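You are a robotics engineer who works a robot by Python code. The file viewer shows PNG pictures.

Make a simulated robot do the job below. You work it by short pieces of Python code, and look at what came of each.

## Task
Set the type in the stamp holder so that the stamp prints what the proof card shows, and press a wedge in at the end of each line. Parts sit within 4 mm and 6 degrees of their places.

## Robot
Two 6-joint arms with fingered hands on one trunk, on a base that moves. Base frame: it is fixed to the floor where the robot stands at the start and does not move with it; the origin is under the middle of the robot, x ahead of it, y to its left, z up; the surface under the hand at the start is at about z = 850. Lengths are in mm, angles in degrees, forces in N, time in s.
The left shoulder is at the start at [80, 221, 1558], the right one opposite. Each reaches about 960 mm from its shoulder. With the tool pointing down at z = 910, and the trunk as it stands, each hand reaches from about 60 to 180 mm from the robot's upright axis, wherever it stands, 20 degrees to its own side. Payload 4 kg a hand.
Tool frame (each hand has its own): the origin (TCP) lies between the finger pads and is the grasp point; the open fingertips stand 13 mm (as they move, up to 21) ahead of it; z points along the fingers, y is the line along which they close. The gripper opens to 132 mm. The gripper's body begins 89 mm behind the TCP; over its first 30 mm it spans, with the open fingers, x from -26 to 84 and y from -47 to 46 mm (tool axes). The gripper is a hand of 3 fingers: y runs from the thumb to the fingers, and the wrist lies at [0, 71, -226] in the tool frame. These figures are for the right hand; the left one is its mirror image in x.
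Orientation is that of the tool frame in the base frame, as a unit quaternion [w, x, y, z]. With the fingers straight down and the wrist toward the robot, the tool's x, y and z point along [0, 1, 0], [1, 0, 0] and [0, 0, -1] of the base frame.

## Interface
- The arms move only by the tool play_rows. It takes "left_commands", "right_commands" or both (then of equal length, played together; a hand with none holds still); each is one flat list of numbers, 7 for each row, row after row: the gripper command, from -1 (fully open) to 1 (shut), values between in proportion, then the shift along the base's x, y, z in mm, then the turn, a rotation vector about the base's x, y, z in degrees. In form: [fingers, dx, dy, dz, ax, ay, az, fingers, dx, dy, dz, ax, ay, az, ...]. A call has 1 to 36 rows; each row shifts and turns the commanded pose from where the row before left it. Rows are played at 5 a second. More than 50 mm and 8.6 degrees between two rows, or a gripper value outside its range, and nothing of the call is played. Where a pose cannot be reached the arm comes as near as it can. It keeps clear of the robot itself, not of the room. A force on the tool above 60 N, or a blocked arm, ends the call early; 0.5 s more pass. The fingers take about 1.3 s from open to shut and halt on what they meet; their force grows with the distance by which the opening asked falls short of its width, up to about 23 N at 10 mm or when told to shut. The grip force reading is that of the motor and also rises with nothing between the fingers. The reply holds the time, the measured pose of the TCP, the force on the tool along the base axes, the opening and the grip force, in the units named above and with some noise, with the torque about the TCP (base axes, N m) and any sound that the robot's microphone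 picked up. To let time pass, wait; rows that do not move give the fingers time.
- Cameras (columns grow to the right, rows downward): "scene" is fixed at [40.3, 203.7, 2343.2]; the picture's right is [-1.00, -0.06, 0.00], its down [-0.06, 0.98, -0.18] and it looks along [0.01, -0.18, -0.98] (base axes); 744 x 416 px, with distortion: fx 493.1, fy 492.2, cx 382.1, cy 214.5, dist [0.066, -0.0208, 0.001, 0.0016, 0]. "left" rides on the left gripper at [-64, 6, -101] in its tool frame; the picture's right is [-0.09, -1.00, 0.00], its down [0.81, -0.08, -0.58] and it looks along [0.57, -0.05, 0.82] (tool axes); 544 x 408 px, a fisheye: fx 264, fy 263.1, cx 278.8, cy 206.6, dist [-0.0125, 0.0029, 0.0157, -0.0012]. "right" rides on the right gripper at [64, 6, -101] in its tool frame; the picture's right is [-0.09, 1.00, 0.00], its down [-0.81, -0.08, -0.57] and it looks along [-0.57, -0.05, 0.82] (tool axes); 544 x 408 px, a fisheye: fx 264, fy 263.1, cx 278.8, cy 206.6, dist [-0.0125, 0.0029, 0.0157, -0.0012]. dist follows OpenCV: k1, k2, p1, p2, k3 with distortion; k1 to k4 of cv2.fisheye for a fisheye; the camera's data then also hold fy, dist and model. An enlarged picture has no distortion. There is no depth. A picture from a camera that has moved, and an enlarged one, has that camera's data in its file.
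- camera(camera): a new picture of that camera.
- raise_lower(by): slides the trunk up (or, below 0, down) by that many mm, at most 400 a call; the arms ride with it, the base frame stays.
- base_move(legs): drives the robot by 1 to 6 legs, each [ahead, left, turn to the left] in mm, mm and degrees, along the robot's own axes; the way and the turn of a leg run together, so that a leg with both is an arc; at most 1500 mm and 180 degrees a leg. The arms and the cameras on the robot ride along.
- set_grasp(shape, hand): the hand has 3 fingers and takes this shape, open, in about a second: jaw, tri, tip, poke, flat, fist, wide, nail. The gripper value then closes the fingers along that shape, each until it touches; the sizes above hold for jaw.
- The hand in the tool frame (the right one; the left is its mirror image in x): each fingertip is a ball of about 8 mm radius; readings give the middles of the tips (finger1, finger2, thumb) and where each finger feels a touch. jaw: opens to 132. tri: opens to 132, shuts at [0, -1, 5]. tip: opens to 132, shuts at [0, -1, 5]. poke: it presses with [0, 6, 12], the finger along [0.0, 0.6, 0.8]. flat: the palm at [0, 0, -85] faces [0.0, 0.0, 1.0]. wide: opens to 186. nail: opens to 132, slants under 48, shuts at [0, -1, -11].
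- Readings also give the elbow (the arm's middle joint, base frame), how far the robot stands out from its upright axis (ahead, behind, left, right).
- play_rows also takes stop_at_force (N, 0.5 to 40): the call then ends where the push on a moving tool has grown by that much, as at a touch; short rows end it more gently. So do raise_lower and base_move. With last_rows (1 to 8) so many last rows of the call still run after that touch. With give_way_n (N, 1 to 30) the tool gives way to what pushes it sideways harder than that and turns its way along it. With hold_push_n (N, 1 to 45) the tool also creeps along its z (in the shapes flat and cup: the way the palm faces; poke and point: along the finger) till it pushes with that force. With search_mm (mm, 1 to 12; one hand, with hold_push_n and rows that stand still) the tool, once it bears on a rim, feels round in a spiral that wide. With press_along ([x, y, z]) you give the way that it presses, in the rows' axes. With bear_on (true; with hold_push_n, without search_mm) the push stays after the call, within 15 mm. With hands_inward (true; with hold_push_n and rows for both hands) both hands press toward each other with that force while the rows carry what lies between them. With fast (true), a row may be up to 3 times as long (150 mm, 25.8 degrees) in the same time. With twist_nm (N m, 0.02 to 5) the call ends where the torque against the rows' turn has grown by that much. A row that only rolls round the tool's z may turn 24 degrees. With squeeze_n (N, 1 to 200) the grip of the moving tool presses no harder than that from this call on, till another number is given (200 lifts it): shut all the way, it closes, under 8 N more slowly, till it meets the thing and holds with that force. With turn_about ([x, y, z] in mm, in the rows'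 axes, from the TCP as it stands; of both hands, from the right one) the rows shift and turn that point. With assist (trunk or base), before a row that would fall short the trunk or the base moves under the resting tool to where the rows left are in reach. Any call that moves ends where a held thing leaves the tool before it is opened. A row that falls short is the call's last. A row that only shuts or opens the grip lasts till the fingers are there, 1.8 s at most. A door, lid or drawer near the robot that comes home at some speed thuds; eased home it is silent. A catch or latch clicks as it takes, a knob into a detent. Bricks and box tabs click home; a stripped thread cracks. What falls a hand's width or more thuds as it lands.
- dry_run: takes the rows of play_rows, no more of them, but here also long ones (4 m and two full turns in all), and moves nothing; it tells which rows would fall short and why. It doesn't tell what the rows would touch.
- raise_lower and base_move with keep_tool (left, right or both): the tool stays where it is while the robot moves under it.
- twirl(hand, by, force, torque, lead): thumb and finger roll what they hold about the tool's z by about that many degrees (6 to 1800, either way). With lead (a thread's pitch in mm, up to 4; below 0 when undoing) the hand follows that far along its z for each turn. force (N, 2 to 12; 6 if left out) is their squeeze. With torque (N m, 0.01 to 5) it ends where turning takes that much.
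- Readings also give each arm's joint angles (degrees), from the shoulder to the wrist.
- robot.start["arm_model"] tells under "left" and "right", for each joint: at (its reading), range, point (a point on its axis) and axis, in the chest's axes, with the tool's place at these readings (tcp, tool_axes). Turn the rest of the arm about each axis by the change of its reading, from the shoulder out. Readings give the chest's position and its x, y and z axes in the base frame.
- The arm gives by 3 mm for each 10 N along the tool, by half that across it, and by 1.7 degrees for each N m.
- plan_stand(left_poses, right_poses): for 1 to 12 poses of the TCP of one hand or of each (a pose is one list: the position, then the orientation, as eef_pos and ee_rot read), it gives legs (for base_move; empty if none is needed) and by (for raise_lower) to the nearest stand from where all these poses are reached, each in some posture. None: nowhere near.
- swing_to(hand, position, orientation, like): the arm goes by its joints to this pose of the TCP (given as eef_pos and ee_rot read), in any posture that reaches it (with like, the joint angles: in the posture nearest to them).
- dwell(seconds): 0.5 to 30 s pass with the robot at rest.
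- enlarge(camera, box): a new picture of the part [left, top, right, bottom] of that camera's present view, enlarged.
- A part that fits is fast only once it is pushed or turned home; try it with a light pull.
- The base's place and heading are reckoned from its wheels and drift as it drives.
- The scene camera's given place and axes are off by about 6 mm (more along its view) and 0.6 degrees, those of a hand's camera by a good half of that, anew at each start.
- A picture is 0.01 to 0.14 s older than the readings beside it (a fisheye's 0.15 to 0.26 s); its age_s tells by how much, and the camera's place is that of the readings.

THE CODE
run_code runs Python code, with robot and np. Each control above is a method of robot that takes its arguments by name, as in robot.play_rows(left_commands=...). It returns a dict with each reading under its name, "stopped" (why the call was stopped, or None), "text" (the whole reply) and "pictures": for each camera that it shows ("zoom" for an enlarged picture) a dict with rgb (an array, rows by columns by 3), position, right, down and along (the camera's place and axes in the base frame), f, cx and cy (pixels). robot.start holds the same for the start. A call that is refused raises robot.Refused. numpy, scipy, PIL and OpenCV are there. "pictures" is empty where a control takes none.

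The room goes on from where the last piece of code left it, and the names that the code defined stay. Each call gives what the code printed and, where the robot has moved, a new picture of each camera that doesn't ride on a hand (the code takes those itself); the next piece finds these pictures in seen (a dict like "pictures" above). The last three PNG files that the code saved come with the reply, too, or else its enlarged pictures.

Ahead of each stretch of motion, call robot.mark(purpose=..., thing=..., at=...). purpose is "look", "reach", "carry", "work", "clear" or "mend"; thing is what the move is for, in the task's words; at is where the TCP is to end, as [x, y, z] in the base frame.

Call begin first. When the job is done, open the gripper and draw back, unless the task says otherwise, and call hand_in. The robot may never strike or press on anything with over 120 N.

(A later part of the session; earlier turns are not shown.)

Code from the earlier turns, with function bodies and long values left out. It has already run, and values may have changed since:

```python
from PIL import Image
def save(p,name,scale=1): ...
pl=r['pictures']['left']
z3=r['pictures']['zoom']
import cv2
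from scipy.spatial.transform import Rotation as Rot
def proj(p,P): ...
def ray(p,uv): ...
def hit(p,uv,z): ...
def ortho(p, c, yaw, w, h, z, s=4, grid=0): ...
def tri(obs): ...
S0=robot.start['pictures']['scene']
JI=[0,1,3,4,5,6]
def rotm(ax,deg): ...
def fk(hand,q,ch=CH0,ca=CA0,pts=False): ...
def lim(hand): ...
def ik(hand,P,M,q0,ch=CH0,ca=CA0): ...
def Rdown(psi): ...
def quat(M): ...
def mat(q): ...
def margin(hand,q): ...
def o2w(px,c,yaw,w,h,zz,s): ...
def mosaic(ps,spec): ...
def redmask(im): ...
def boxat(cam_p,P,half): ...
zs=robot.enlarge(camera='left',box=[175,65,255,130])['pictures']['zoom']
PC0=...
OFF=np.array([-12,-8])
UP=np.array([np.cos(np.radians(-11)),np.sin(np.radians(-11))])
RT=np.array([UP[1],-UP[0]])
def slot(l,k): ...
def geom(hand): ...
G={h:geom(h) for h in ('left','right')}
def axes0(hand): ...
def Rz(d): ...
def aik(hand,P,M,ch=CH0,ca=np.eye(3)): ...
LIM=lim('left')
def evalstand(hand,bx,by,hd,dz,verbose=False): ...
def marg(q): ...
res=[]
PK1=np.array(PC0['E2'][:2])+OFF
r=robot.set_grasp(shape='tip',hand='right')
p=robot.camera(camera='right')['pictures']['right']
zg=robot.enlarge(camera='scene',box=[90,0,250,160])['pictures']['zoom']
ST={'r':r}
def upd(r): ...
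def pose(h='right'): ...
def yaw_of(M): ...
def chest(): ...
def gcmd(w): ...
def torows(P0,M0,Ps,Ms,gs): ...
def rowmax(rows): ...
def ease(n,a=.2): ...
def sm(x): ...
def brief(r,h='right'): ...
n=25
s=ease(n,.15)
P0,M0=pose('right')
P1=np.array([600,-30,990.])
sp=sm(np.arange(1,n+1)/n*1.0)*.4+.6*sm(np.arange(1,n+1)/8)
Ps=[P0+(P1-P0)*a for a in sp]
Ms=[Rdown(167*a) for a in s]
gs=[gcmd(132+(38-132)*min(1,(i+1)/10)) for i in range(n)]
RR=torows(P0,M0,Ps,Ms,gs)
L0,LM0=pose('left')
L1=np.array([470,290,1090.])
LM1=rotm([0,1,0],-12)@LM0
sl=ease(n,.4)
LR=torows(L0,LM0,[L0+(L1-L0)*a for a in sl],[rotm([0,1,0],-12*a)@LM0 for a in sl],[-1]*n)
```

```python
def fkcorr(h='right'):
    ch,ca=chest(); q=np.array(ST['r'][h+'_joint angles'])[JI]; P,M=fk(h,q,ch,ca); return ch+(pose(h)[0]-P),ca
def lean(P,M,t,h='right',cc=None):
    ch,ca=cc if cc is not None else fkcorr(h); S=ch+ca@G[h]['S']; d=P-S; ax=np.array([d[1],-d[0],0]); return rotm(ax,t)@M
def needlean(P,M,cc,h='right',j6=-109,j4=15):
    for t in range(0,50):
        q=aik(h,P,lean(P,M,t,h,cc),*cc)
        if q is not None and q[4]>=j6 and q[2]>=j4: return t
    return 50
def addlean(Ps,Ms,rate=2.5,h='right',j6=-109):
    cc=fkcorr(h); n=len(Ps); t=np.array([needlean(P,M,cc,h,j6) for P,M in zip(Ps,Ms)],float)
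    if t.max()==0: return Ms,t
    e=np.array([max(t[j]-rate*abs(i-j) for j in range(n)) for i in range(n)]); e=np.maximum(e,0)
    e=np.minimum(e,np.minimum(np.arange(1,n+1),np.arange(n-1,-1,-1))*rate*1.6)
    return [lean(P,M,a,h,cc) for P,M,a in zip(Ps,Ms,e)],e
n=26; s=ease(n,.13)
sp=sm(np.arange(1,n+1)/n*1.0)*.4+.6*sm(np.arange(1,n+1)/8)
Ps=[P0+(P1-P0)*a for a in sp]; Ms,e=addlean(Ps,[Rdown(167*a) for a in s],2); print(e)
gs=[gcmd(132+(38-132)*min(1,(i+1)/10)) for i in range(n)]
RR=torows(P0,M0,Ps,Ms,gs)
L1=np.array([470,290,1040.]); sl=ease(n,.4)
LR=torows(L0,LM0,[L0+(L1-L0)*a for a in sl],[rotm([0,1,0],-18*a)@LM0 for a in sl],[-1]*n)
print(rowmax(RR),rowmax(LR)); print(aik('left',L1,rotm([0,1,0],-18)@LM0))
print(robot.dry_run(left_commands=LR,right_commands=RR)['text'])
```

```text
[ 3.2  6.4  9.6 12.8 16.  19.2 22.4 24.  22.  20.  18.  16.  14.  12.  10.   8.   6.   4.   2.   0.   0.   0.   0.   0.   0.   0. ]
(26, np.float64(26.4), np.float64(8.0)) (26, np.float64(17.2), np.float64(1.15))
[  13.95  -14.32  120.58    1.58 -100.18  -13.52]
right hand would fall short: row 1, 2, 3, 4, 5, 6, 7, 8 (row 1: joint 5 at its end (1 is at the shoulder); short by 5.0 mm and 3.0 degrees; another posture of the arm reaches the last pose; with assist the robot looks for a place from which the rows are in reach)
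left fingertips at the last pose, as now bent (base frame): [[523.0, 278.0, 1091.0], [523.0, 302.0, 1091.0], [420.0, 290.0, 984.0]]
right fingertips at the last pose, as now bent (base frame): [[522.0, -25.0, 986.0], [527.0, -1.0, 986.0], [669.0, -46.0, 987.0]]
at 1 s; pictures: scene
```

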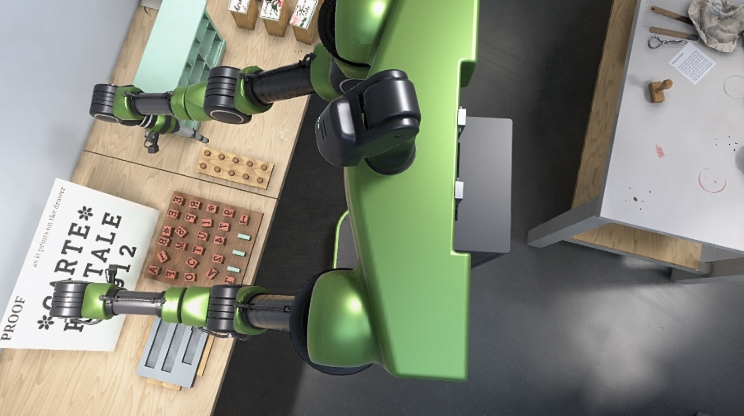

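```python
def fk0(h,q,cc):
    g=G[h]; s=1 if h=='left' else -1
    R1=Rz(s*q[0]); R2=R1@rotm([0,-1,0],q[1]); R3=R2@rotm([0,-1,0],q[2]); R6=R3@Rz(s*q[3])@rotm([0,-1,0],q[4])@Rz(s*q[5])
    P=g['S']+R2@(g['E']-g['S'])+R3@(g['W']-g['E'])+R6@(g['P']-g['W'])
    return cc[0]+cc[1]@P, cc[1]@R6@g['M']
def clampj(Ps,Ms,h='right',j6=-109,cc=None):
    cc=cc or fkcorr(h); n=len(Ps); qs=[aik(h,P,M,*cc) for P,M in zip(Ps,Ms)]
    assert all(q is not None for q in qs),'out of reach %s'%[i for i,q in enumerate(qs) if q is None]
    need=np.array([max(0,j6-q[4]) for q in qs]); 
    if need.max()==0: return Ps,Ms,need,qs
    e=np.maximum(0,np.array([max(need[j]-.35*(i-j)**2 for j in range(n)) for i in range(n)]))
    e=np.minimum(e,np.minimum(np.arange(1,n+1),np.arange(n-1,-1,-1))*2.5)
    Po,Mo=[],[]
    for P,M,q,d in zip(Ps,Ms,qs,e):
        a,b=fk0(h,q,cc); q[4]+=d; a2,b2=fk0(h,q,cc); Pn=P+a2-a; Pn[2]=max(Pn[2],P[2]); Po.append(Pn); Mo.append(b2@b.T@M)
    return Po,Mo,e,qs
Ps=[P0+(P1-P0)*a for a in sp]; Ps,Ms,e,qs=clampj(Ps,[Rdown(167*a) for a in s]); print(e)
print(np.array(Ps)[:14].round(0).tolist())
RR=torows(P0,M0,Ps,Ms,gs); print(rowmax(RR))
t=robot.dry_run(left_commands=LR,right_commands=RR)['text']; print(t)
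if 'fall short' not in t:
    r=upd(robot.play_rows(left_commands=LR,right_commands=RR)); brief(r); brief(r,'left')
    p1=robot.camera(camera='right')['pictures']['right']; save(p1,'a.png',2)
```

```text
[ 2.5   5.    7.5  10.   11.26 10.98 10.63  9.87  8.82  7.64  6.06  4.31  2.39  0.14  0.    0.    0.    0.    0.    0.    0.    0.    0.    0.    0.    0.  ]
[[647.0, -235.0, 986.0], [655.0, -219.0, 987.0], [661.0, -196.0, 987.0], [666.0, -167.0, 988.0], [666.0, -139.0, 988.0], [660.0, -113.0, 988.0], [655.0, -94.0, 989.0], [650.0, -85.0, 989.0], [644.0, -81.0, 989.0], [639.0, -78.0, 989.0], [632.0, -75.0, 989.0], [624.0, -72.0, 989.0], [616.0, -69.0, 989.0], [607.0, -67.0, 989.0]]
(26, np.float64(28.9), np.float64(8.33))
every row is in reach
left fingertips at the last pose, as now bent (base frame): [[523.0, 278.0, 1091.0], [523.0, 302.0, 1091.0], [420.0, 290.0, 984.0]]
right fingertips at the last pose, as now bent (base frame): [[522.0, -25.0, 986.0], [527.0, -1.0, 986.0], [669.0, -46.0, 987.0]]
t 7.3 stop None pos [595.9, -30.2, 990.1] yaw 166.8 zax [-0.002, -0.004, -1.0] F [1.0, -0.6, 0.0] w 37.8 gf 0.0 q [-24.9, 17.3, 0.0, 80.2, -25.8, -66.4, -138.2] tips [[12.1, 26.7, 5.1], [-12.3, 26.1, 5.1], [0.4, -28.0, 4.4]]
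t 7.3 stop None pos [469.1, 290.0, 1040.0] yaw -0.1 zax [0.723, 0.003, -0.691] F [0.9, -0.2, -0.6] w 132.1 gf 0.2 q [14.1, -14.8, 0.0, 121.5, 1.5, -100.4, -13.8] tips [[-11.6, 74.3, 4.7], [12.2, 74.0, 5.0], [0.1, -75.4, 4.1]]
at 7 s; pictures: scene, a.png
```

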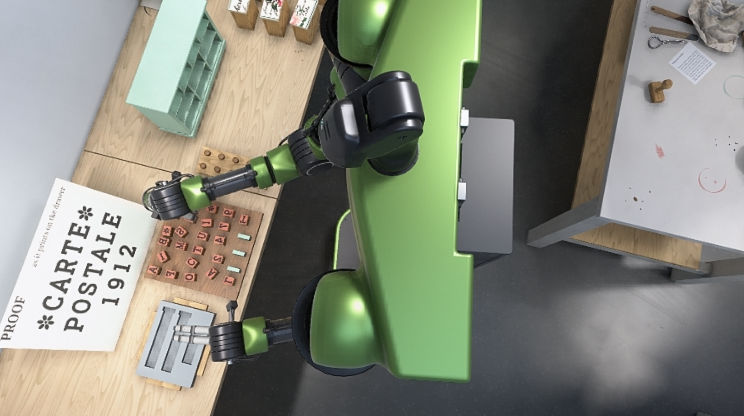

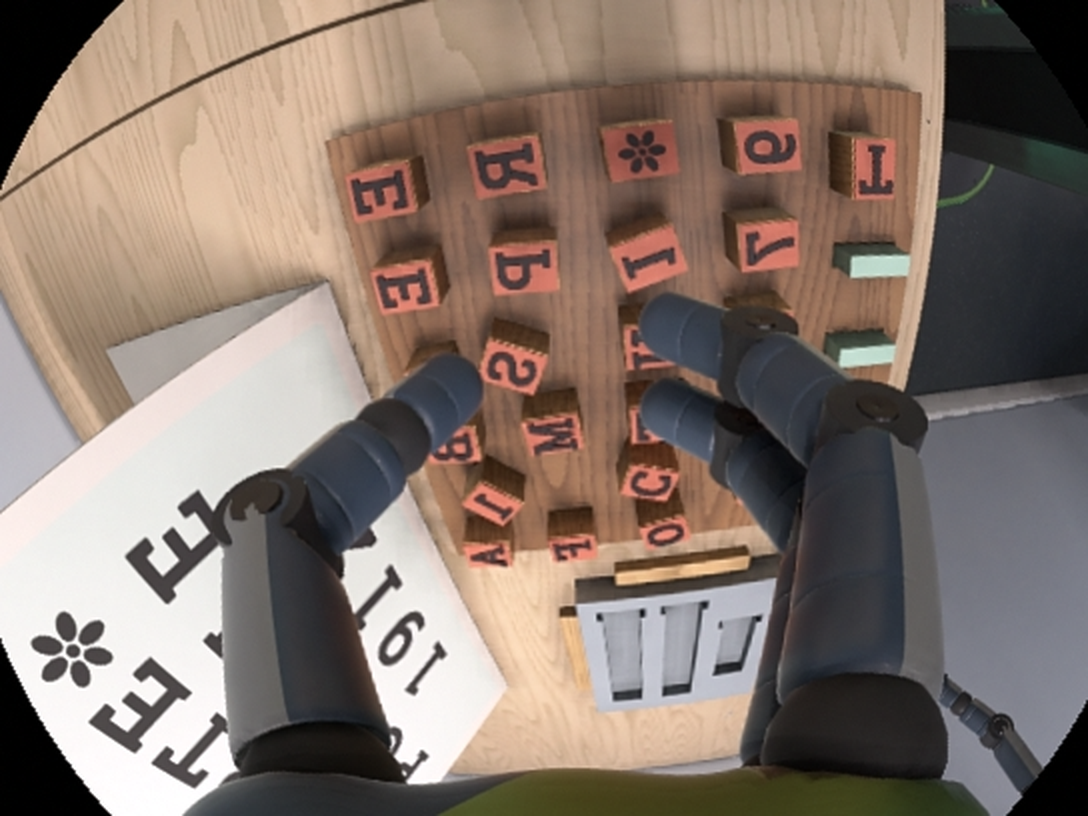

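```python
def toolplane(p,P,M,x,y0=-80,y1=80,z0=-70,z1=25,s=6):
    y=y0+(np.arange(int((y1-y0)*s))+.5)/s; zz=z0+(np.arange(int((z1-z0)*s))+.5)/s
    Q=np.stack(np.broadcast_arrays(x,y[None,:],zz[:,None]),-1)@M.T+P
    uv=proj(p,Q).astype(np.float32); im=cv2.remap(p['rgb'],uv[...,0],uv[...,1],cv2.INTER_CUBIC).copy()
    for g in range(y0,y1,10): cv2.line(im,(int((g-y0)*s),0),(int((g-y0)*s),im.shape[0]),(0,200,255) if g else (255,255,0),1)
    for g in range(z0,z1,10): cv2.line(im,(0,int((g-z0)*s)),(im.shape[1],int((g-z0)*s)),(0,200,255) if g else (255,255,0),1)
    return im
P,M=pose(); r1=ST['r']
print('cam in tool',M.T@(p1['position']-P), (M.T@np.array([p1['right'],p1['down'],p1['along']]).T).T.round(4).tolist())
zf=robot.enlarge(camera='right',box=[90,110,480,330])['pictures']['zoom']
a=toolplane(p1,P,M,12.1); b=toolplane(p1,P,M,0.4)
for im,t in ((a,r1['right_fingertips'][0]),(b,r1['right_fingertips'][2])): cv2.circle(im,(int((t[1]+80)*6),int((t[2]+70)*6)),3,(255,0,0),-1)
Image.fromarray(np.vstack([a,b])).save('a.png')
pl2=robot.camera(camera='left')['pictures']['left']; save(pl2,'b.png',2)
zh=robot.enlarge(camera='scene',box=[125,290,225,395])['pictures']['zoom']; Image.fromarray(ortho(zh,[620,335],-11,260,220,870,s=5,grid=20)).save('c.png')
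```

```text
cam in tool [  65.07    4.93 -101.81] [[-0.0926, 0.9957, -0.0034], [-0.8146, -0.0778, -0.5748], [-0.5727, -0.0504, 0.8183]]
at 7 s; pictures: a.png, b.png, c.png
```

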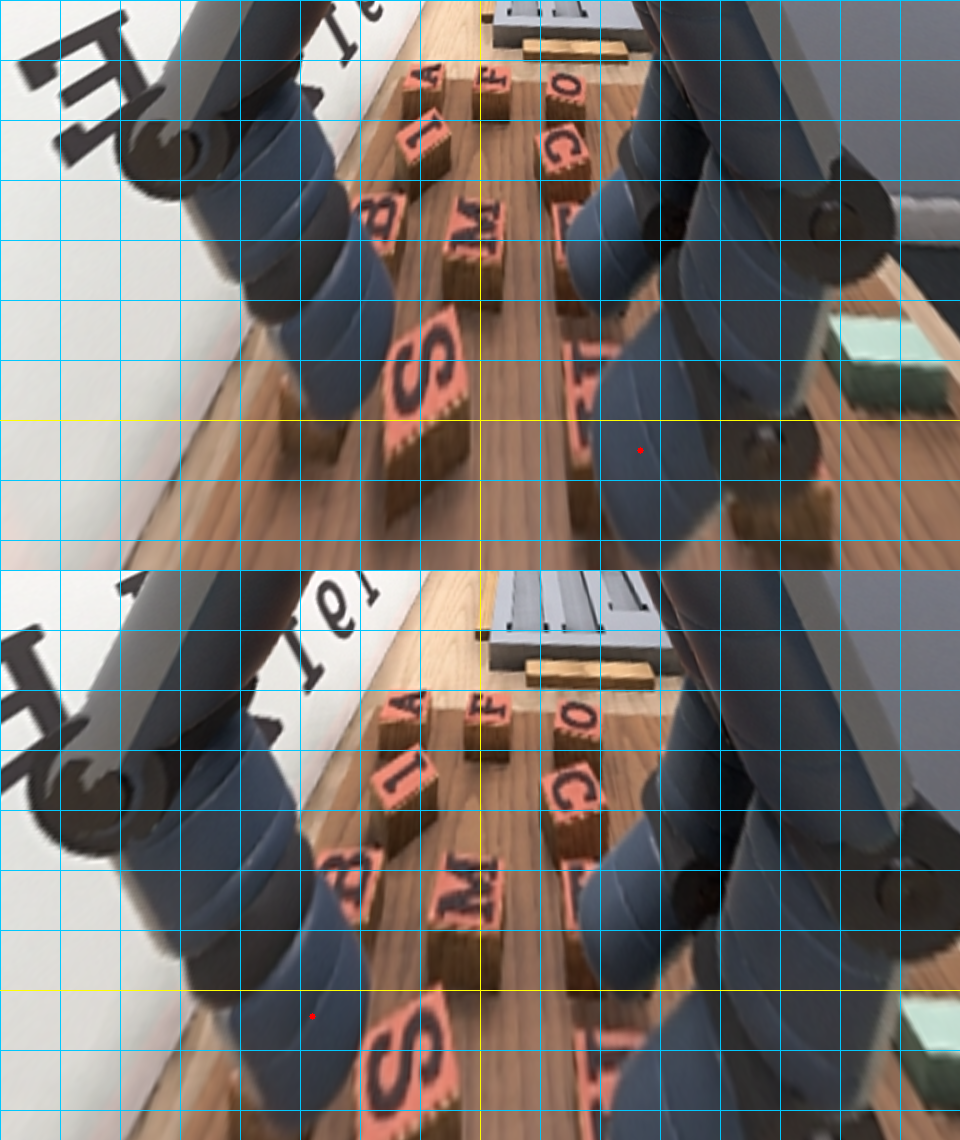

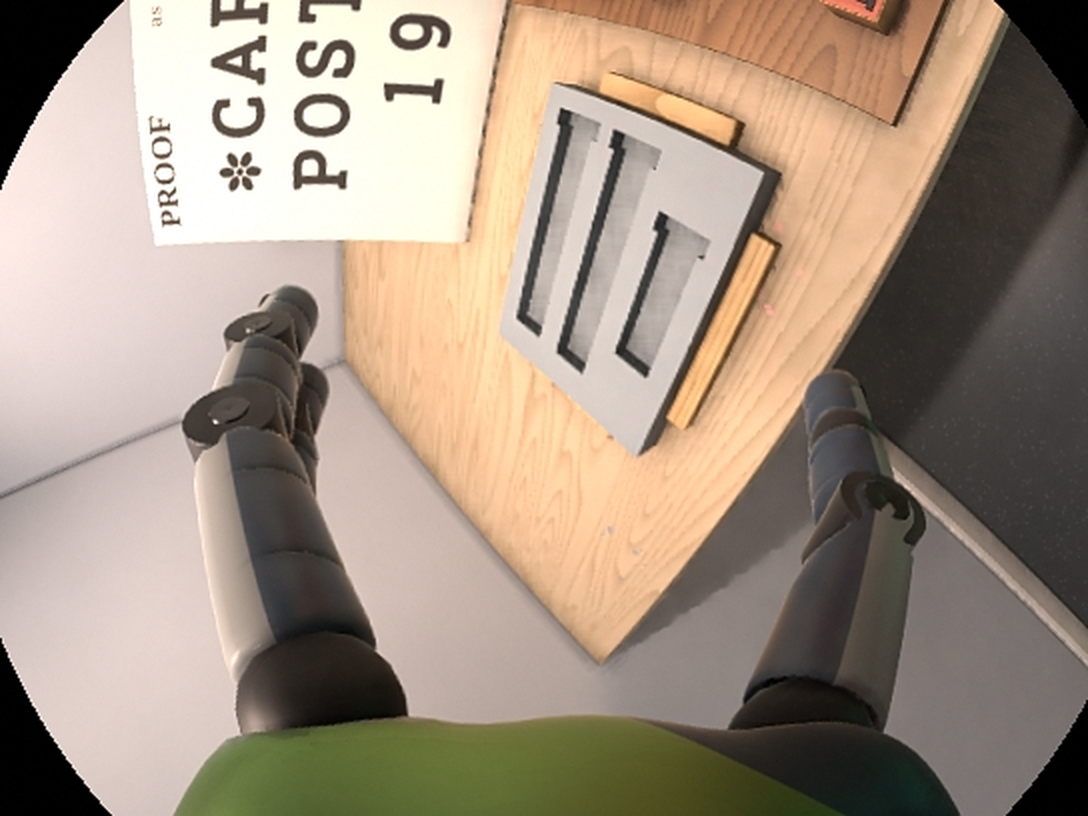

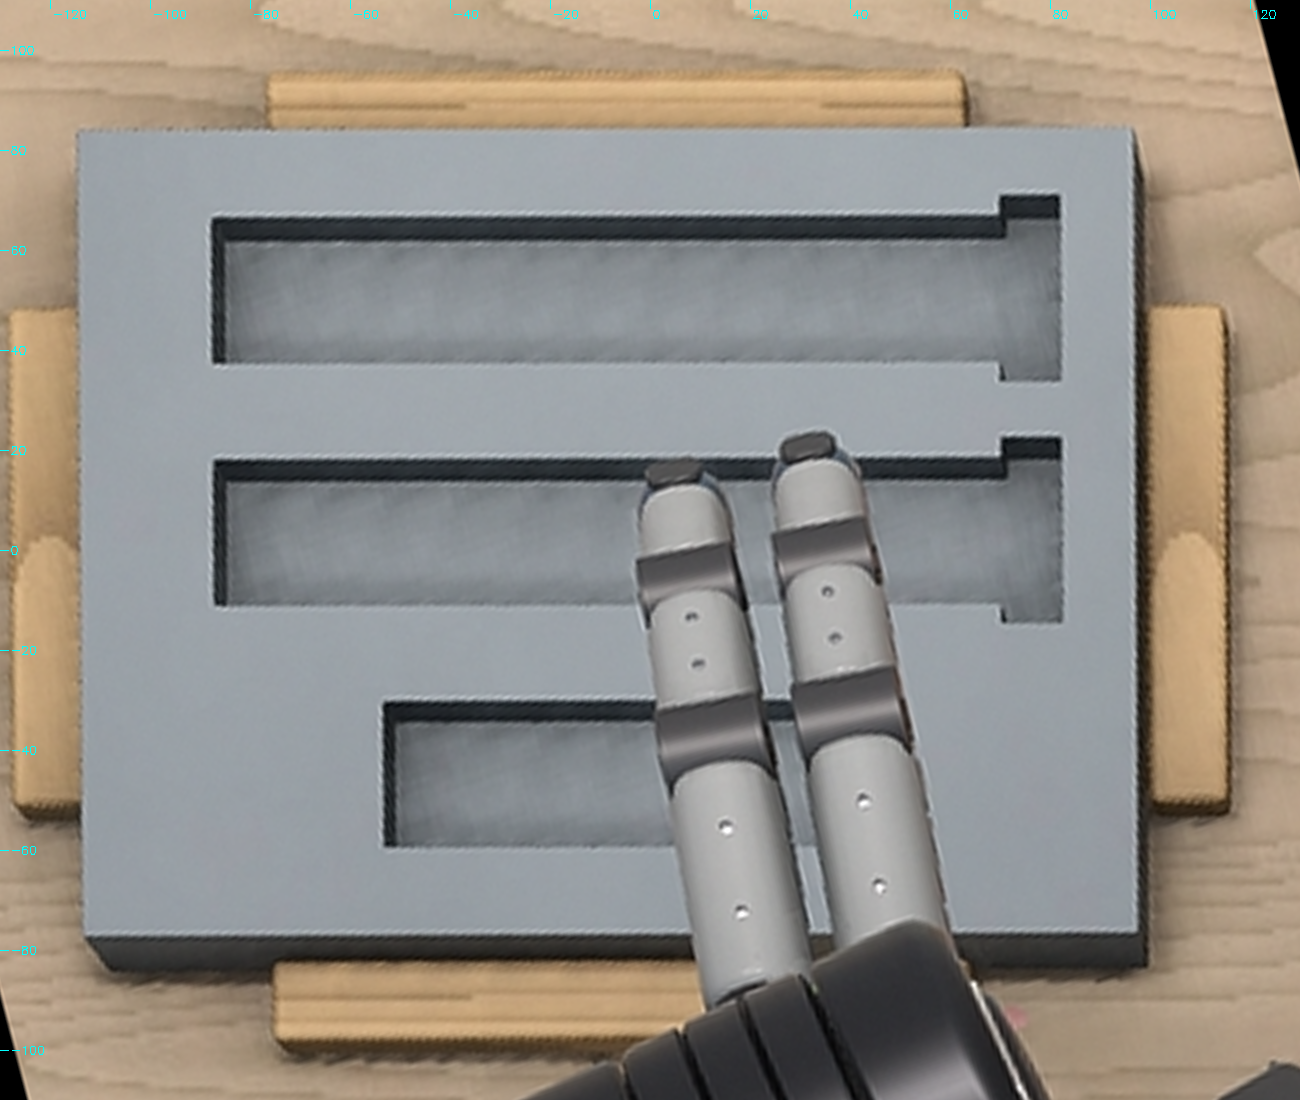

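```python
from scipy.ndimage import map_coordinates, gaussian_filter
from scipy.optimize import minimize
def cam(c='right'):
    rr=robot.camera(camera=c); return rr['pictures'][c]
def zoomat(base,P,rad,c='right'):
    P=np.asarray(P,float); pts=P+np.array([[a,b,0] for a in(-rad,rad) for b in(-rad,rad)])
    u=proj(base,pts); lo=u.min(0); hi=u.max(0); H,W=base['rgb'].shape[:2]
    box=[float(max(0,lo[0])),float(max(0,lo[1])),float(min(W,hi[0])),float(min(H,hi[1]))]
    return robot.enlarge(camera=c,box=[int(round(b)) for b in box])['pictures']['zoom']
def rect_pts(w,h,n=14,inset=1.0):
    t=np.linspace(-1,1,n); P=[];N=[]
    for sx in(-1,1): P+=[(sx*w/2,a*(h/2-inset)) for a in t]; N+=[(sx,0)]*n
    for sy in(-1,1): P+=[(a*(w/2-inset),sy*h/2) for a in t]; N+=[(0,sy)]*n
    return np.array(P),np.array(N,float)
def frame2(yaw):
    a=np.radians(yaw); return np.array([[np.sin(a),-np.cos(a),0],[np.cos(a),np.sin(a),0]])  # right, up
def feat_red(p):
    f=p['rgb'].astype(float); return np.clip((f[...,0]-f[...,1])/(f[...,0].mean()+1)*150,30,140)
def feat_green(p):
    f=p['rgb'].astype(float); return np.clip(f[...,1]*(f[...,1]>f[...,0]),0,255)*.5
def samp(F,p,Q):
    uv=proj(p,Q); return map_coordinates(F,[uv[...,1],uv[...,0]],order=1,mode='nearest')
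def fit_top(p,x,y,yaw,z,rng=6,w=21,h=27,feat=feat_red,fixscale=False):
    F=gaussian_filter(feat(p),.8); Pp,N=rect_pts(w,h)
    def sc(v,d,cap=45):
        B=frame2(v[2]); c=np.array([v[0],v[1],z]); s_=1 if fixscale else v[3]
        return np.clip(samp(F,p,c+(Pp*s_-N*d)@B)-samp(F,p,c+(Pp*s_+N*d)@B),-10,cap).mean()
    g=np.arange(-rng,rng+.1,.75); B=frame2(yaw); D=np.array([[a,b,0] for a in g for b in g]); c=np.array([x,y,z])+D
    v=np.clip(samp(F,p,c[:,None]+(Pp-N*.9)@B)-samp(F,p,c[:,None]+(Pp+N*.9)@B),-10,35).mean(1); c=c[v.argmax()]
    v=np.array([c[0],c[1],yaw,1.])
    for d,cap in((.8,45),(.4,80),(.22,80)):
        o=minimize(lambda v:-sc(v,d,cap),v,method='Nelder-Mead',options=dict(initial_simplex=np.vstack([v,v+np.diag([d,d,2*d,.03*d])]),xatol=.01,fatol=.01)); v=o.x
    return v,-o.fun
def patch(p,v,z,w=21,h=27,size=44,s=6):
    im=ortho(p,v[:2],v[2],size,size,z,s=s).copy(); k=v[3] if len(v)>3 else 1
    cv2.rectangle(im,(int((size-w*k)/2*s),int((size-h*k)/2*s)),(int((size+w*k)/2*s),int((size+h*k)/2*s)),(0,255,0),1); return im
OBS=[]; ims=[]
for n in ['E2','E1','R','P','Fb','1b','9','T2','S']:
    x,y,u=PC0[n]; x+=OFF[0]; y+=OFF[1]
    zz=zoomat(p1,[x,y,880],28); v,sc_=fit_top(zz,x,y,u,880,rng=10)
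    print(n,v,round(sc_),'d',v[:3]-PC0[n]); ims.append(patch(zz,v,880)); OBS.append((n,zz,pose(),v))
Image.fromarray(np.vstack([np.hstack(ims[i:i+3]) for i in (0,3,6)])).save('a.png')
for i in range(4):
    q=robot.camera(camera='right'); print({k:v for k,v in q.items() if k not in('pictures',)}, q['pictures']['right']['position'],q['pictures']['right']['along'])
```

```text
E2 [656.47 -80.03 -12.96   1.03] 29 d [-18.63  -5.93  -0.16]
E1 [664.9  -36.52 -12.05   1.03] 33 d [-18.4   -4.82  -0.15]
R [603.97 -70.02 -10.47   1.03] 39 d [-19.53  -5.62  -0.27]
P [612.3  -26.39 -14.78   1.03] 39 d [-19.3   -4.49  -0.08]
Fb [551.36 -59.95  -7.4    1.03] 35 d [-20.54  -5.45  -0.1 ]
1b [560.51 -14.31 185.41   1.04] 41 d [-20.29  -4.31  -0.09]
9 [498.64 -49.8   -7.78   1.03] 39 d [-21.66  -5.1   -0.18]
T2 [448.85 -31.03  81.05   1.03] 34 d [-22.75  -4.53   0.05]
S [634.34  17.47 -37.87   1.04] 23 d [-18.76  -3.53  -0.27]
{'stopped': None, 'text': 'taken', 'taken': ''} [ 576.4  -92.  1092.2] [ 0.18  0.54 -0.82]
{'stopped': None, 'text': 'taken', 'taken': ''} [ 576.4  -92.  1092.2] [ 0.18  0.54 -0.82]
{'stopped': None, 'text': 'taken', 'taken': ''} [ 576.4  -92.  1092.2] [ 0.18  0.54 -0.82]
{'stopped': None, 'text': 'taken', 'taken': ''} [ 576.4  -92.  1092.2] [ 0.18  0.54 -0.82]
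at 7 s; pictures: a.png
```

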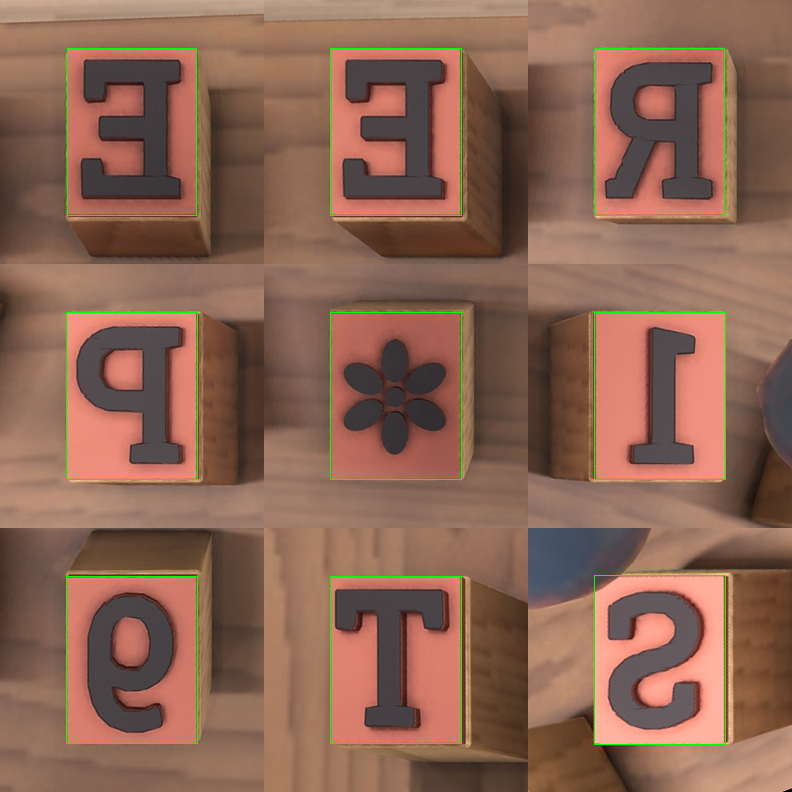

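```python
zc=robot.enlarge(camera='scene',box=[0,170,170,360])['pictures']['zoom']; save(zc,'b.png',1.5)
zS=[o for o in OBS if o[0]=='S'][0]; v=zS[3]
pS=ortho(zS[1],v[:2],v[2],28,28,881,s=20)
# card plane: bottom edge on the table, lean found from right angles in the left camera's first picture
zc2=robot.enlarge(camera='left',box=[130,40,200,110])['pictures']['zoom']
bl=hit(pl,[[597/2,431/2],[752/2,2/2]],850); print(bl)
e1=bl[1]-bl[0]; e1/=np.linalg.norm(e1)
d=ray(pl,[[121/2,535/2]])[0]; t=((bl[0]-pl['position'])@e1)/(d@e1); top=pl['position']+t*d; e2=top-bl[0]; print('top',top,np.linalg.norm(e2)); e2/=np.linalg.norm(e2); print('lean',np.degrees(np.arcsin(e2[2])))
nn=np.cross(e1,e2); d=ray(zs,[[295,275]])[0]; cS=zs['position']+d*((bl[0]-zs['position'])@nn)/(d@nn)
g=(np.arange(560)-280)/560*50
Q=cS-g[None,:,None]*e1-g[:,None,None]*e2; uv=proj(zs,Q).astype(np.float32); cardS=cv2.remap(zs['rgb'],uv[...,0],uv[...,1],cv2.INTER_CUBIC)
def gl(im,th):
    m=(im[...,0]<th).astype(np.uint8); n_,lab,st,_=cv2.connectedComponentsWithStats(m); k=lab[280,280] if lab[280,280] else 1+st[1:,4].argmax()
    x,y,w,h=st[k,:4]; return cv2.resize((lab==k)[y:y+h,x:x+w].astype(np.float32),(300,440))
f=pS.astype(int); a=gl(np.stack([np.where((f[...,0]-f[...,1]<22)&(f[...,0]<130),0,255)]*3,-1),100); b=gl(cardS,130)
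print('mismatch as it lies',np.abs(a-b).mean(),' turned',np.abs(a[::-1,::-1]-b).mean())
ov=lambda a,b:(np.stack([a,b,b],-1)*255).astype(np.uint8)
Image.fromarray(np.hstack([pS,cardS,np.pad(ov(a,b),((60,60),(5,5),(0,0))),np.pad(ov(a[::-1,::-1],b),((60,60),(5,5),(0,0)))])).save('a.png')
```

```text
[[780.73 366.4  850.  ]
 [735.18  95.04 850.  ]]
top [ 927.84  341.71 1107.17] 297.2968755796573
lean 59.88546199821559
mismatch as it lies 0.095569246  turned 0.055598553
at 7 s; pictures: b.png, a.png
```

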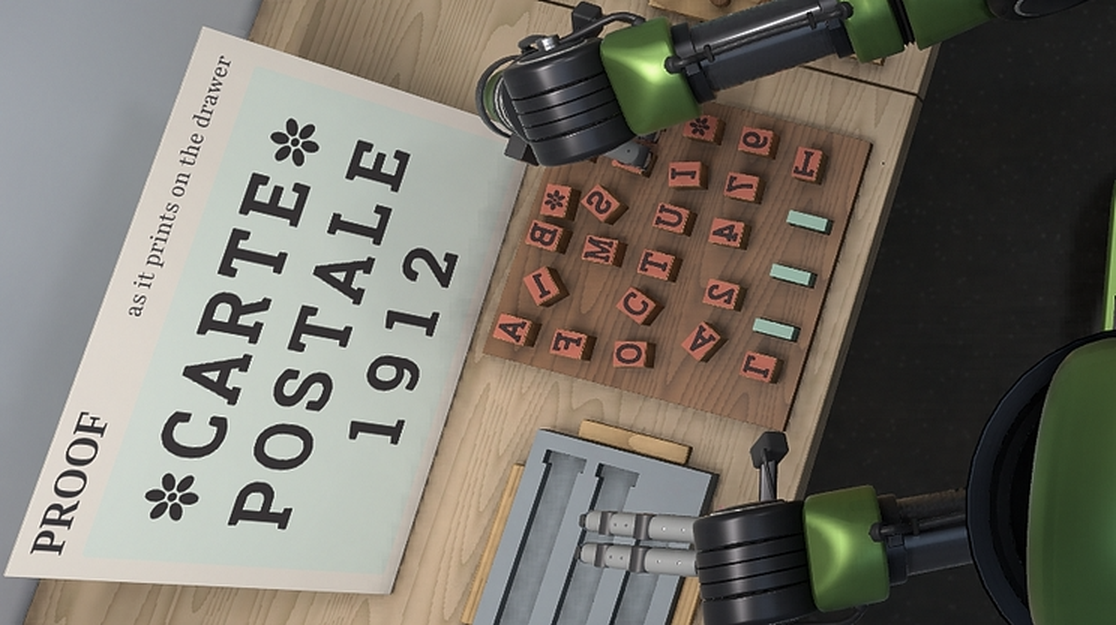

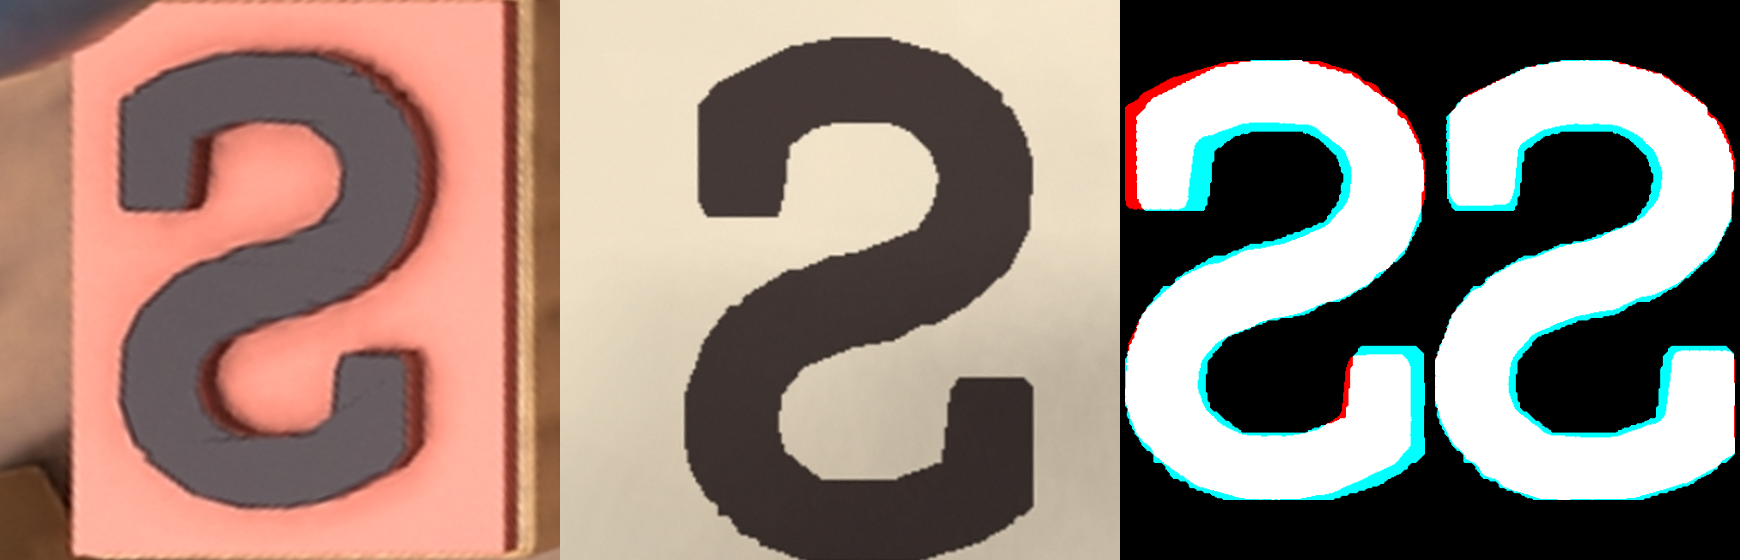

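```python
zl2=robot.enlarge(camera='left',box=[240,30,400,240])['pictures']['zoom']; save(zl2,'a.png',2)
zr2=robot.enlarge(camera='right',box=[275,270,400,365])['pictures']['zoom']; save(zr2,'b.png',2)
for a,b in [((100,643),(518,317)),((48,650),(499,335))]:
    print(tri([(z3,np.array(a)/2),(pl2,np.array(b)/2)]))
PC0['S']=(653.1,21,142.4)
OFF=np.array([-19.5,-6]); H0=np.array([669,402.])
def slot(l,k): return H0-UP*48.3*l+RT*(11+22*k+(33.5 if l==2 else 0))
LINES=[['E2','L','A2','T2','S','O','P'],['Fa','E1','T1','R','A1','C','Fb'],['2','1a','9','1b']]; LI=[1,0,2]
JOBS=[(n,LI[i],k) for i,line in enumerate(LINES) for k,n in enumerate(line)]+[('W1',0,6.8),('W2',1,6.8),('W3',2,3.8)]
def evalstand(hand,bx,by,hd,dz,verbose=False,ch=None,ca=None):
    if ch is None: ca=Rz(hd); ch=np.array([bx,by,1558.5+dz])+ca@[6,0,0]+ca@[4,0,-3]
    tot=0; worst=99; prev=None
    for n,l,k in JOBS:
        x,y,u=PC0[n]; pk=np.array([x,y])+OFF; pp=slot(l,k); opts=[]
        for o in ([90,-90] if n=='Fa' else [0] if n=='S' else [0,180]):
          for sym in ([0,180] if n in('Fa','Fb','O','W1','W2','W3') else [0]):
            qs=[aik(hand,[pk[0],pk[1],zz],Rdown(u+o+sym),ch,ca) for zz in (885,905)]+[aik(hand,[pp[0],pp[1],zz],Rdown(-11+o),ch,ca) for zz in (888,908)]
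            mm=min(marg(q) for q in qs); c=abs(qs[0][5]-qs[2][5]) if mm>-50 else 999
            opts.append((mm,c,o,qs[0],qs[2]))
        ok=[q for q in opts if q[0]>5]
        b=min(ok,key=lambda q:q[1]+(abs(q[3][5]-prev) if prev is not None else 0)) if ok else max(opts,key=lambda q:q[0])
        worst=min(worst,b[0])
        if b[0]>-50: tot+=b[1]+(abs(b[3][5]-prev) if prev is not None else 0); prev=b[4][5]
        if verbose: print(n,round(b[0],1),b[2],None if b[3] is None else b[3].round(0),None if b[4] is None else b[4].round(0))
        if worst<-3 and not verbose: return worst,9999
    return worst,tot
res=[]
for sx in range(240,400,20):
  for sy in range(-180,0,20):
    for dz in (25,0,-25,-50):
        hd=35; b=np.array([sx,sy,0])-Rz(hd)@[84,-221,0]
        w,t=evalstand('right',b[0],b[1],hd,dz)
        if w>2: res.append((float(round(w,1)),round(t),sx,sy,dz,b[:2].round(0)))
res.sort(key=lambda r:-r[0])
for r_ in res[:30]: print(r_)
```

```text
(array([683.67, 403.1 , 863.74]), [1.2853347855470598, 1.285334785547079])
(array([706.21, 427.27, 862.07]), [0.8888132124627192, 0.8888132124627875])
(6.4, 3015, 380, -140, -50, array([184.,  -7.]))
(6.1, 2787, 380, -140, -25, array([184.,  -7.]))
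(5.4, 3545, 340, -60, 25, array([144.,  73.]))
(5.3, 2776, 380, -120, 0, array([184.,  13.]))
(5.2, 2815, 380, -160, -50, array([184., -27.]))
(4.5, 3563, 320, -80, 0, array([124.,  53.]))
(4.5, 3361, 340, -60, 0, array([144.,  73.]))
(4.5, 2801, 380, -120, -25, array([184.,  13.]))
(3.8, 3310, 320, -80, -25, array([124.,  53.]))
(3.8, 3060, 380, -120, -50, array([184.,  13.]))
(3.7, 3565, 300, -80, 0, array([104.,  53.]))
(3.7, 3400, 340, -60, -25, array([144.,  73.]))
(3.6, 3355, 300, -80, -50, array([104.,  53.]))
(3.6, 3421, 320, -80, 25, array([124.,  53.]))
(3.1, 3365, 280, -80, -50, array([84., 53.]))
(3.0, 3348, 320, -80, -50, array([124.,  53.]))
(2.6, 3530, 320, -60, 25, array([124.,  73.]))
(2.4, 3568, 280, -80, 0, array([84., 53.]))
(2.4, 2792, 380, -100, 25, array([184.,  33.]))
at 7 s; pictures: a.png, b.png
```

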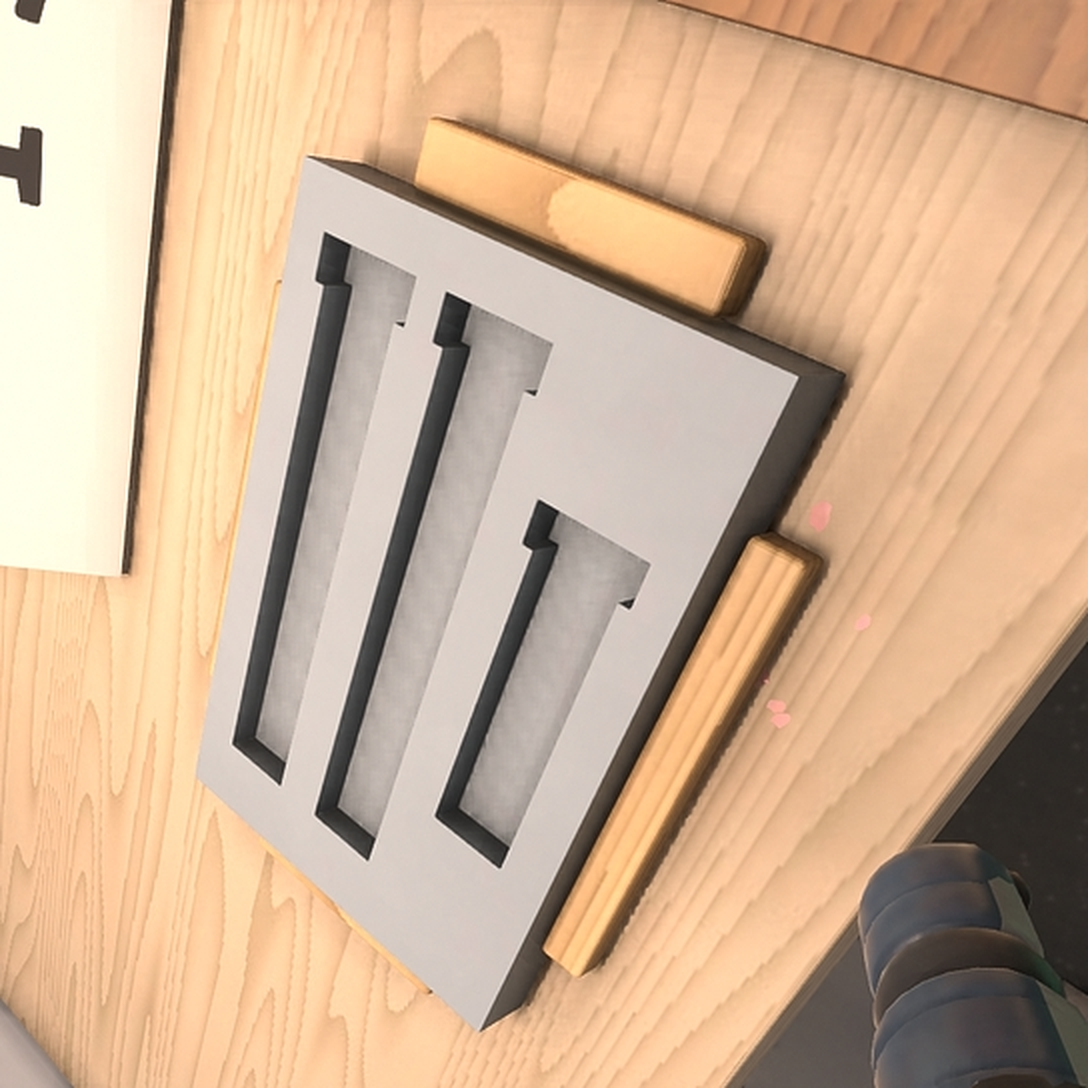

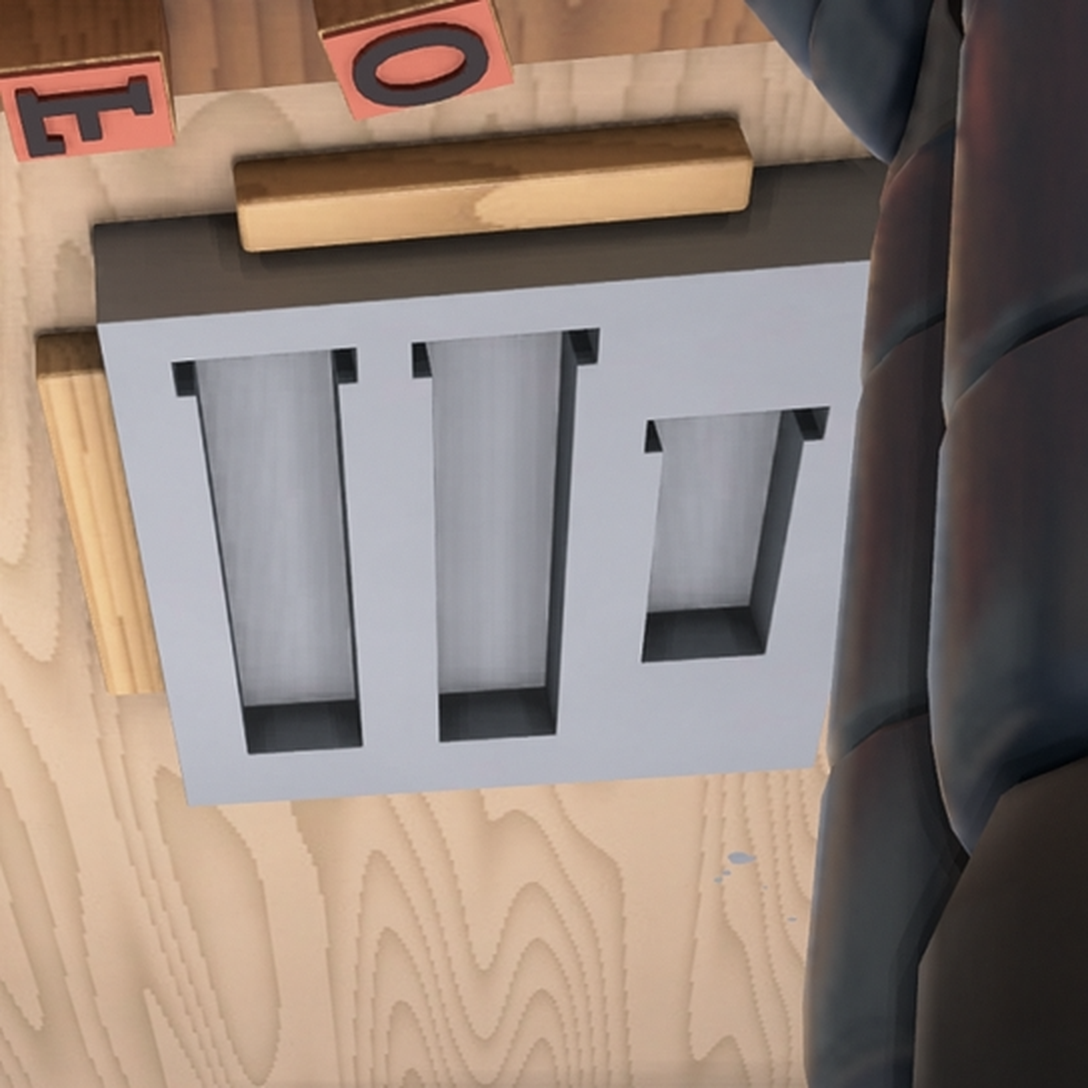

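```python
for sx,sy,dz in [(325,-78,-5),(372,-125,-15)]:
    hd=35; b=np.array([sx,sy,0])-Rz(hd)@[84,-221,0]; print(b)
    print(evalstand('right',b[0],b[1],hd,dz,verbose=True))
```

```text
[129.43  54.85   0.  ]
E2 13.0 180 [  32.  -17.  102.  -14.  -46. -158.] [-30.  30.  43. -42. -69. -89.]
L 4.8 180 [ -10.  -11.   96.   34. -107.   60.] [-30.  25.  52. -42. -71. -92.]
A2 3.7 180 [ -9. -23. 106.   8. -43. 168.] [-29.  21.  59. -41. -72. -94.]
T2 24.3 180 [ 47. -39. 114.  41. -81.  78.] [-29.  17.  65. -41. -73. -96.]
S 12.2 0 [   7.  -14.   99.  -39.  -71. -106.] [-12.  24.  54.  34. -99.  57.]
O 29.3 180 [ -14.  -12.   98.  -33.  -60. -122.] [-27.   9.  75. -40. -74. -99.]
P 30.4 180 [  18.  -22.  105.  -26.  -50. -137.] [ -26.    6.   79.  -40.  -74. -100.]
Fa 18.1 -90 [  15.  -12.   97.  -22.  -50. -145.] [-16.  25.  52.  27. -43. 138.]
E1 15.0 180 [  24.  -16.  100.  -20.  -49. -148.] [-25.  28.  46. -42. -66. -94.]
T1 18.9 180 [  -6.  -21.  104.  -35.  -61. -117.] [-24.  24.  54. -41. -68. -97.]
R 13.6 180 [  30.  -25.  107.  -15.  -44. -157.] [-23.  19.  60. -40. -69. -99.]
A1 25.0 180 [  -2.   -0.   85.  -34.  -60. -121.] [ -22.   16.   66.  -40.  -70. -101.]
C 9.9 0 [-12. -12.  97. -40. -79. -95.] [  -7.   26.   50.   32. -101.   52.]
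Fb 16.4 180 [  26.  -33.  111.  -17.  -41. -154.] [ -20.    9.   75.  -39.  -70. -105.]
2 21.2 180 [ -21.  -24.  106.  -39.  -69. -103.] [-35.  21.  58. -41. -76. -90.]
1a 24.3 180 [ -1.   1.  84. -40. -87. -86.] [-34.  17.  65. -41. -77. -91.]
9 20.6 180 [  16.  -40.  114.  -26.  -41. -138.] [-34.  13.  70. -41. -78. -93.]
1b 10.5 0 [  17.  -30.  110.  -13.  -41. -161.] [ -17.   17.   64.   36. -100.   63.]
W1 31.4 180 [-36. -24. 106. -41. -79. -91.] [ -19.    6.   79.  -39.  -70. -106.]
W2 33.1 180 [-34. -31. 110. -41. -76. -91.] [ -25.    3.   82.  -39.  -74. -101.]
W3 26.9 180 [-30. -38. 114. -42. -70. -91.] [-33.   6.  79. -40. -79. -95.]
(np.float64(3.6792156198627026), np.float64(3582.947398144247))
[176.43   7.85   0.  ]
E2 8.0 180 [  19.  -24.  108.  -24.  -50. -142.] [-37.  38.  32. -43. -70. -82.]
L 10.6 180 [ -22.  -10.   97.   38. -102.   71.] [-36.  31.  44. -42. -74. -86.]
A2 3.2 180 [ -26.  -22.  107.   -8.  -45. -168.] [-36.  25.  53. -41. -76. -88.]
T2 18.9 180 [ 17. -46. 118.  42. -59.  99.] [-36.  21.  60. -41. -78. -90.]
S 15.4 0 [ -7. -16. 102. -40. -80. -96.] [-20.  25.  54.  36. -96.  64.]
O 27.7 180 [ -27.  -11.   98.  -37.  -69. -112.] [-35.  13.  71. -40. -80. -93.]
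P 30.2 180 [   1.  -26.  109.  -34.  -59. -120.] [-35.   9.  76. -40. -80. -94.]
Fa 17.7 -90 [   2.  -16.  102.  -29.  -56. -131.] [-23.  26.  51.  21. -41. 148.]
E1 12.1 180 [  10.  -20.  106.  -28.  -54. -133.] [-31.  33.  40. -42. -69. -88.]
T1 16.8 180 [ -22.  -20.  105.  -39.  -72. -104.] [-31.  27.  50. -41. -72. -91.]
R 20.6 180 [  13.  -31.  112.  -27.  -49. -135.] [-30.  23.  57. -41. -73. -94.]
A1 23.7 180 [ -12.   -1.   88.  -36.  -68. -113.] [-30.  18.  63. -40. -75. -96.]
C 12.2 0 [-24. -11.  98. -40. -89. -87.] [-14.  25.  53.  34. -99.  59.]
Fb 28.0 180 [   1.  -37.  115.  -33.  -50. -124.] [-28.  11.  74. -40. -76. -99.]
2 17.4 180 [-37. -21. 106. -40. -81. -93.] [-41.  27.  51. -41. -79. -84.]
1a 17.7 180 [-11.   0.  87. -39. -95. -79.] [-41.  22.  58. -41. -81. -86.]
9 23.4 180 [ -20.  -42.  117.  -41.  -61. -102.] [-41.  18.  65. -41. -82. -87.]
1b 16.0 0 [  -6.  -33.  113.  -29.  -49. -132.] [-24.  19.  63.  38. -96.  70.]
W1 8.2 0 [ -20.  -15.  101.   37. -103.   69.] [ -12.   18.   64.   34. -104.   59.]
W2 8.1 0 [ -15.  -22.  106.   35. -104.   64.] [ -17.   14.   70.   36. -102.   65.]
W3 5.9 0 [  -7.  -28.  110.   33. -106.   56.] [-24.  16.  67.  38. -98.  70.]
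(np.float64(3.173552551542002), np.float64(2816.981816696354))
at 7 s; pictures: none, as the robot has not moved
```

```python
res=[]
for sx in range(360,411,10):
  for sy in range(-170,-109,10):
    for dz in (0,-15,-30,-45,-60):
        hd=35; b=np.array([sx,sy,0])-Rz(hd)@[84,-221,0]
        w,t=evalstand('right',b[0],b[1],hd,dz)
        if w>4.5: res.append((float(round(w,1)),round(t),sx,sy,dz,b[:2].round(0)))
res.sort(key=lambda r:-r[0])
for r_ in res[:14]: print(r_)
sx,sy,dz=res[0][2:5]; b=np.array([sx,sy,0])-Rz(35)@[84,-221,0]
print(evalstand('right',b[0],b[1],35,dz,verbose=True))
P,M=pose()
for a in np.linspace(0,1,6):
    ca=Rz(35*a); ch=np.array([b[0]*a,b[1]*a,1558.5])+ca@[10,0,-3]; print(aik('right',P,M,ch,ca).round(0), (ch+ca@(pose('left')[0]-[10,0,1555.5])).round(0))
```

```text
(9.7, 2663, 410, -110, 0, array([214.,  23.]))
(8.6, 2705, 400, -110, 0, array([204.,  23.]))
(8.4, 2675, 410, -130, -15, array([214.,   3.]))
(8.3, 2966, 410, -130, -45, array([214.,   3.]))
(8.3, 2682, 410, -120, -15, array([214.,  13.]))
(8.2, 2753, 390, -130, -15, array([194.,   3.]))
(8.2, 2982, 400, -130, -45, array([204.,   3.]))
(8.1, 3003, 390, -130, -45, array([194.,   3.]))
(8.1, 2714, 400, -120, -15, array([204.,  13.]))
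(8.0, 3004, 390, -150, -60, array([194., -17.]))
(8.0, 2989, 400, -150, -60, array([204., -17.]))
(7.9, 2748, 390, -120, -15, array([194.,  13.]))
(7.9, 2702, 410, -140, -30, array([214.,  -7.]))
(7.5, 2742, 390, -120, 0, array([194.,  13.]))
E2 12.1 180 [  21.  -29.  109.  -25.  -45. -141.] [-40.  31.  40. -42. -74. -81.]
L 10.2 0 [-56. -15.  99. -39. -93. -77.] [-25.  34.  36.  38. -86.  63.]
A2 14.1 180 [ -33.  -26.  107.  -15.  -42. -157.] [-40.  21.  57. -41. -78. -86.]
T2 14.0 180 [ 22. -50. 116.  45. -57.  90.] [-39.  17.  63. -41. -80. -87.]
S 16.7 0 [-10. -21. 103. -41. -80. -91.] [-22.  19.  61.  37. -95.  67.]
O 29.0 180 [ -32.  -15.   99.  -39.  -69. -106.] [-39.   9.  74. -41. -81. -89.]
P 30.4 180 [  -2.  -31.  110.  -37.  -57. -114.] [-39.   5.  79. -40. -82. -90.]
Fa 18.3 -90 [   1.  -21.  104.  -31.  -54. -127.] [-26.  20.  58.  18. -41. 152.]
E1 15.7 180 [  10.  -26.  107.  -30.  -51. -130.] [-35.  27.  47. -42. -72. -87.]
T1 19.6 180 [-28. -24. 106. -40. -73. -97.] [-34.  22.  55. -41. -74. -89.]
R 22.9 180 [  12.  -36.  112.  -30.  -45. -131.] [-34.  18.  62. -41. -76. -91.]
A1 25.7 180 [ -15.   -6.   91.  -38.  -68. -109.] [-33.  14.  67. -41. -76. -93.]
C 13.0 0 [-30. -15.  99. -40. -89. -81.] [-16.  19.  60.  35. -99.  62.]
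Fb 22.8 180 [  -4.  -42.  114.  -38.  -49. -114.] [-32.   7.  77. -40. -78. -95.]
2 19.1 180 [-46. -24. 106. -40. -84. -84.] [-45.  23.  54. -41. -81. -81.]
1a 17.6 180 [-14.  -5.  90. -39. -95. -76.] [-45.  18.  61. -41. -83. -82.]
9 19.7 180 [-38. -45. 115. -43. -69. -83.] [-45.  14.  67. -40. -84. -83.]
1b 18.3 0 [ -12.  -38.  113.  -35.  -48. -121.] [-27.  14.  68.  38. -94.  72.]
W1 9.7 0 [-25. -19. 102.  38. -97.  71.] [ -14.   12.   69.   35. -102.   61.]
W2 12.1 0 [-20. -26. 107.  37. -98.  66.] [ -19.    9.   75.   37. -100.   66.]
W3 13.0 0 [-13. -33. 110.  34. -99.  58.] [-27.  11.  72.  38. -95.  72.]
(np.float64(9.684539094383382), np.float64(2663.3230581681405))
[ -25.   17.   81.  -26.  -66. -138.] [ 469.  290. 1040.]
[ -20.    6.   95.  -26.  -70. -138.] [ 473.  350. 1040.]
[ -15.   -5.  107.  -27.  -72. -136.] [ 471.  404. 1040.]
[ -11.  -15.  116.  -29.  -73. -134.] [ 463.  453. 1040.]
[  -7.  -26.  124.  -30.  -72. -129.] [ 450.  495. 1040.]
[  -4.  -37.  130.  -33.  -70. -122.] [ 432.  529. 1040.]
at 7 s; pictures: none, as the robot has not moved
```

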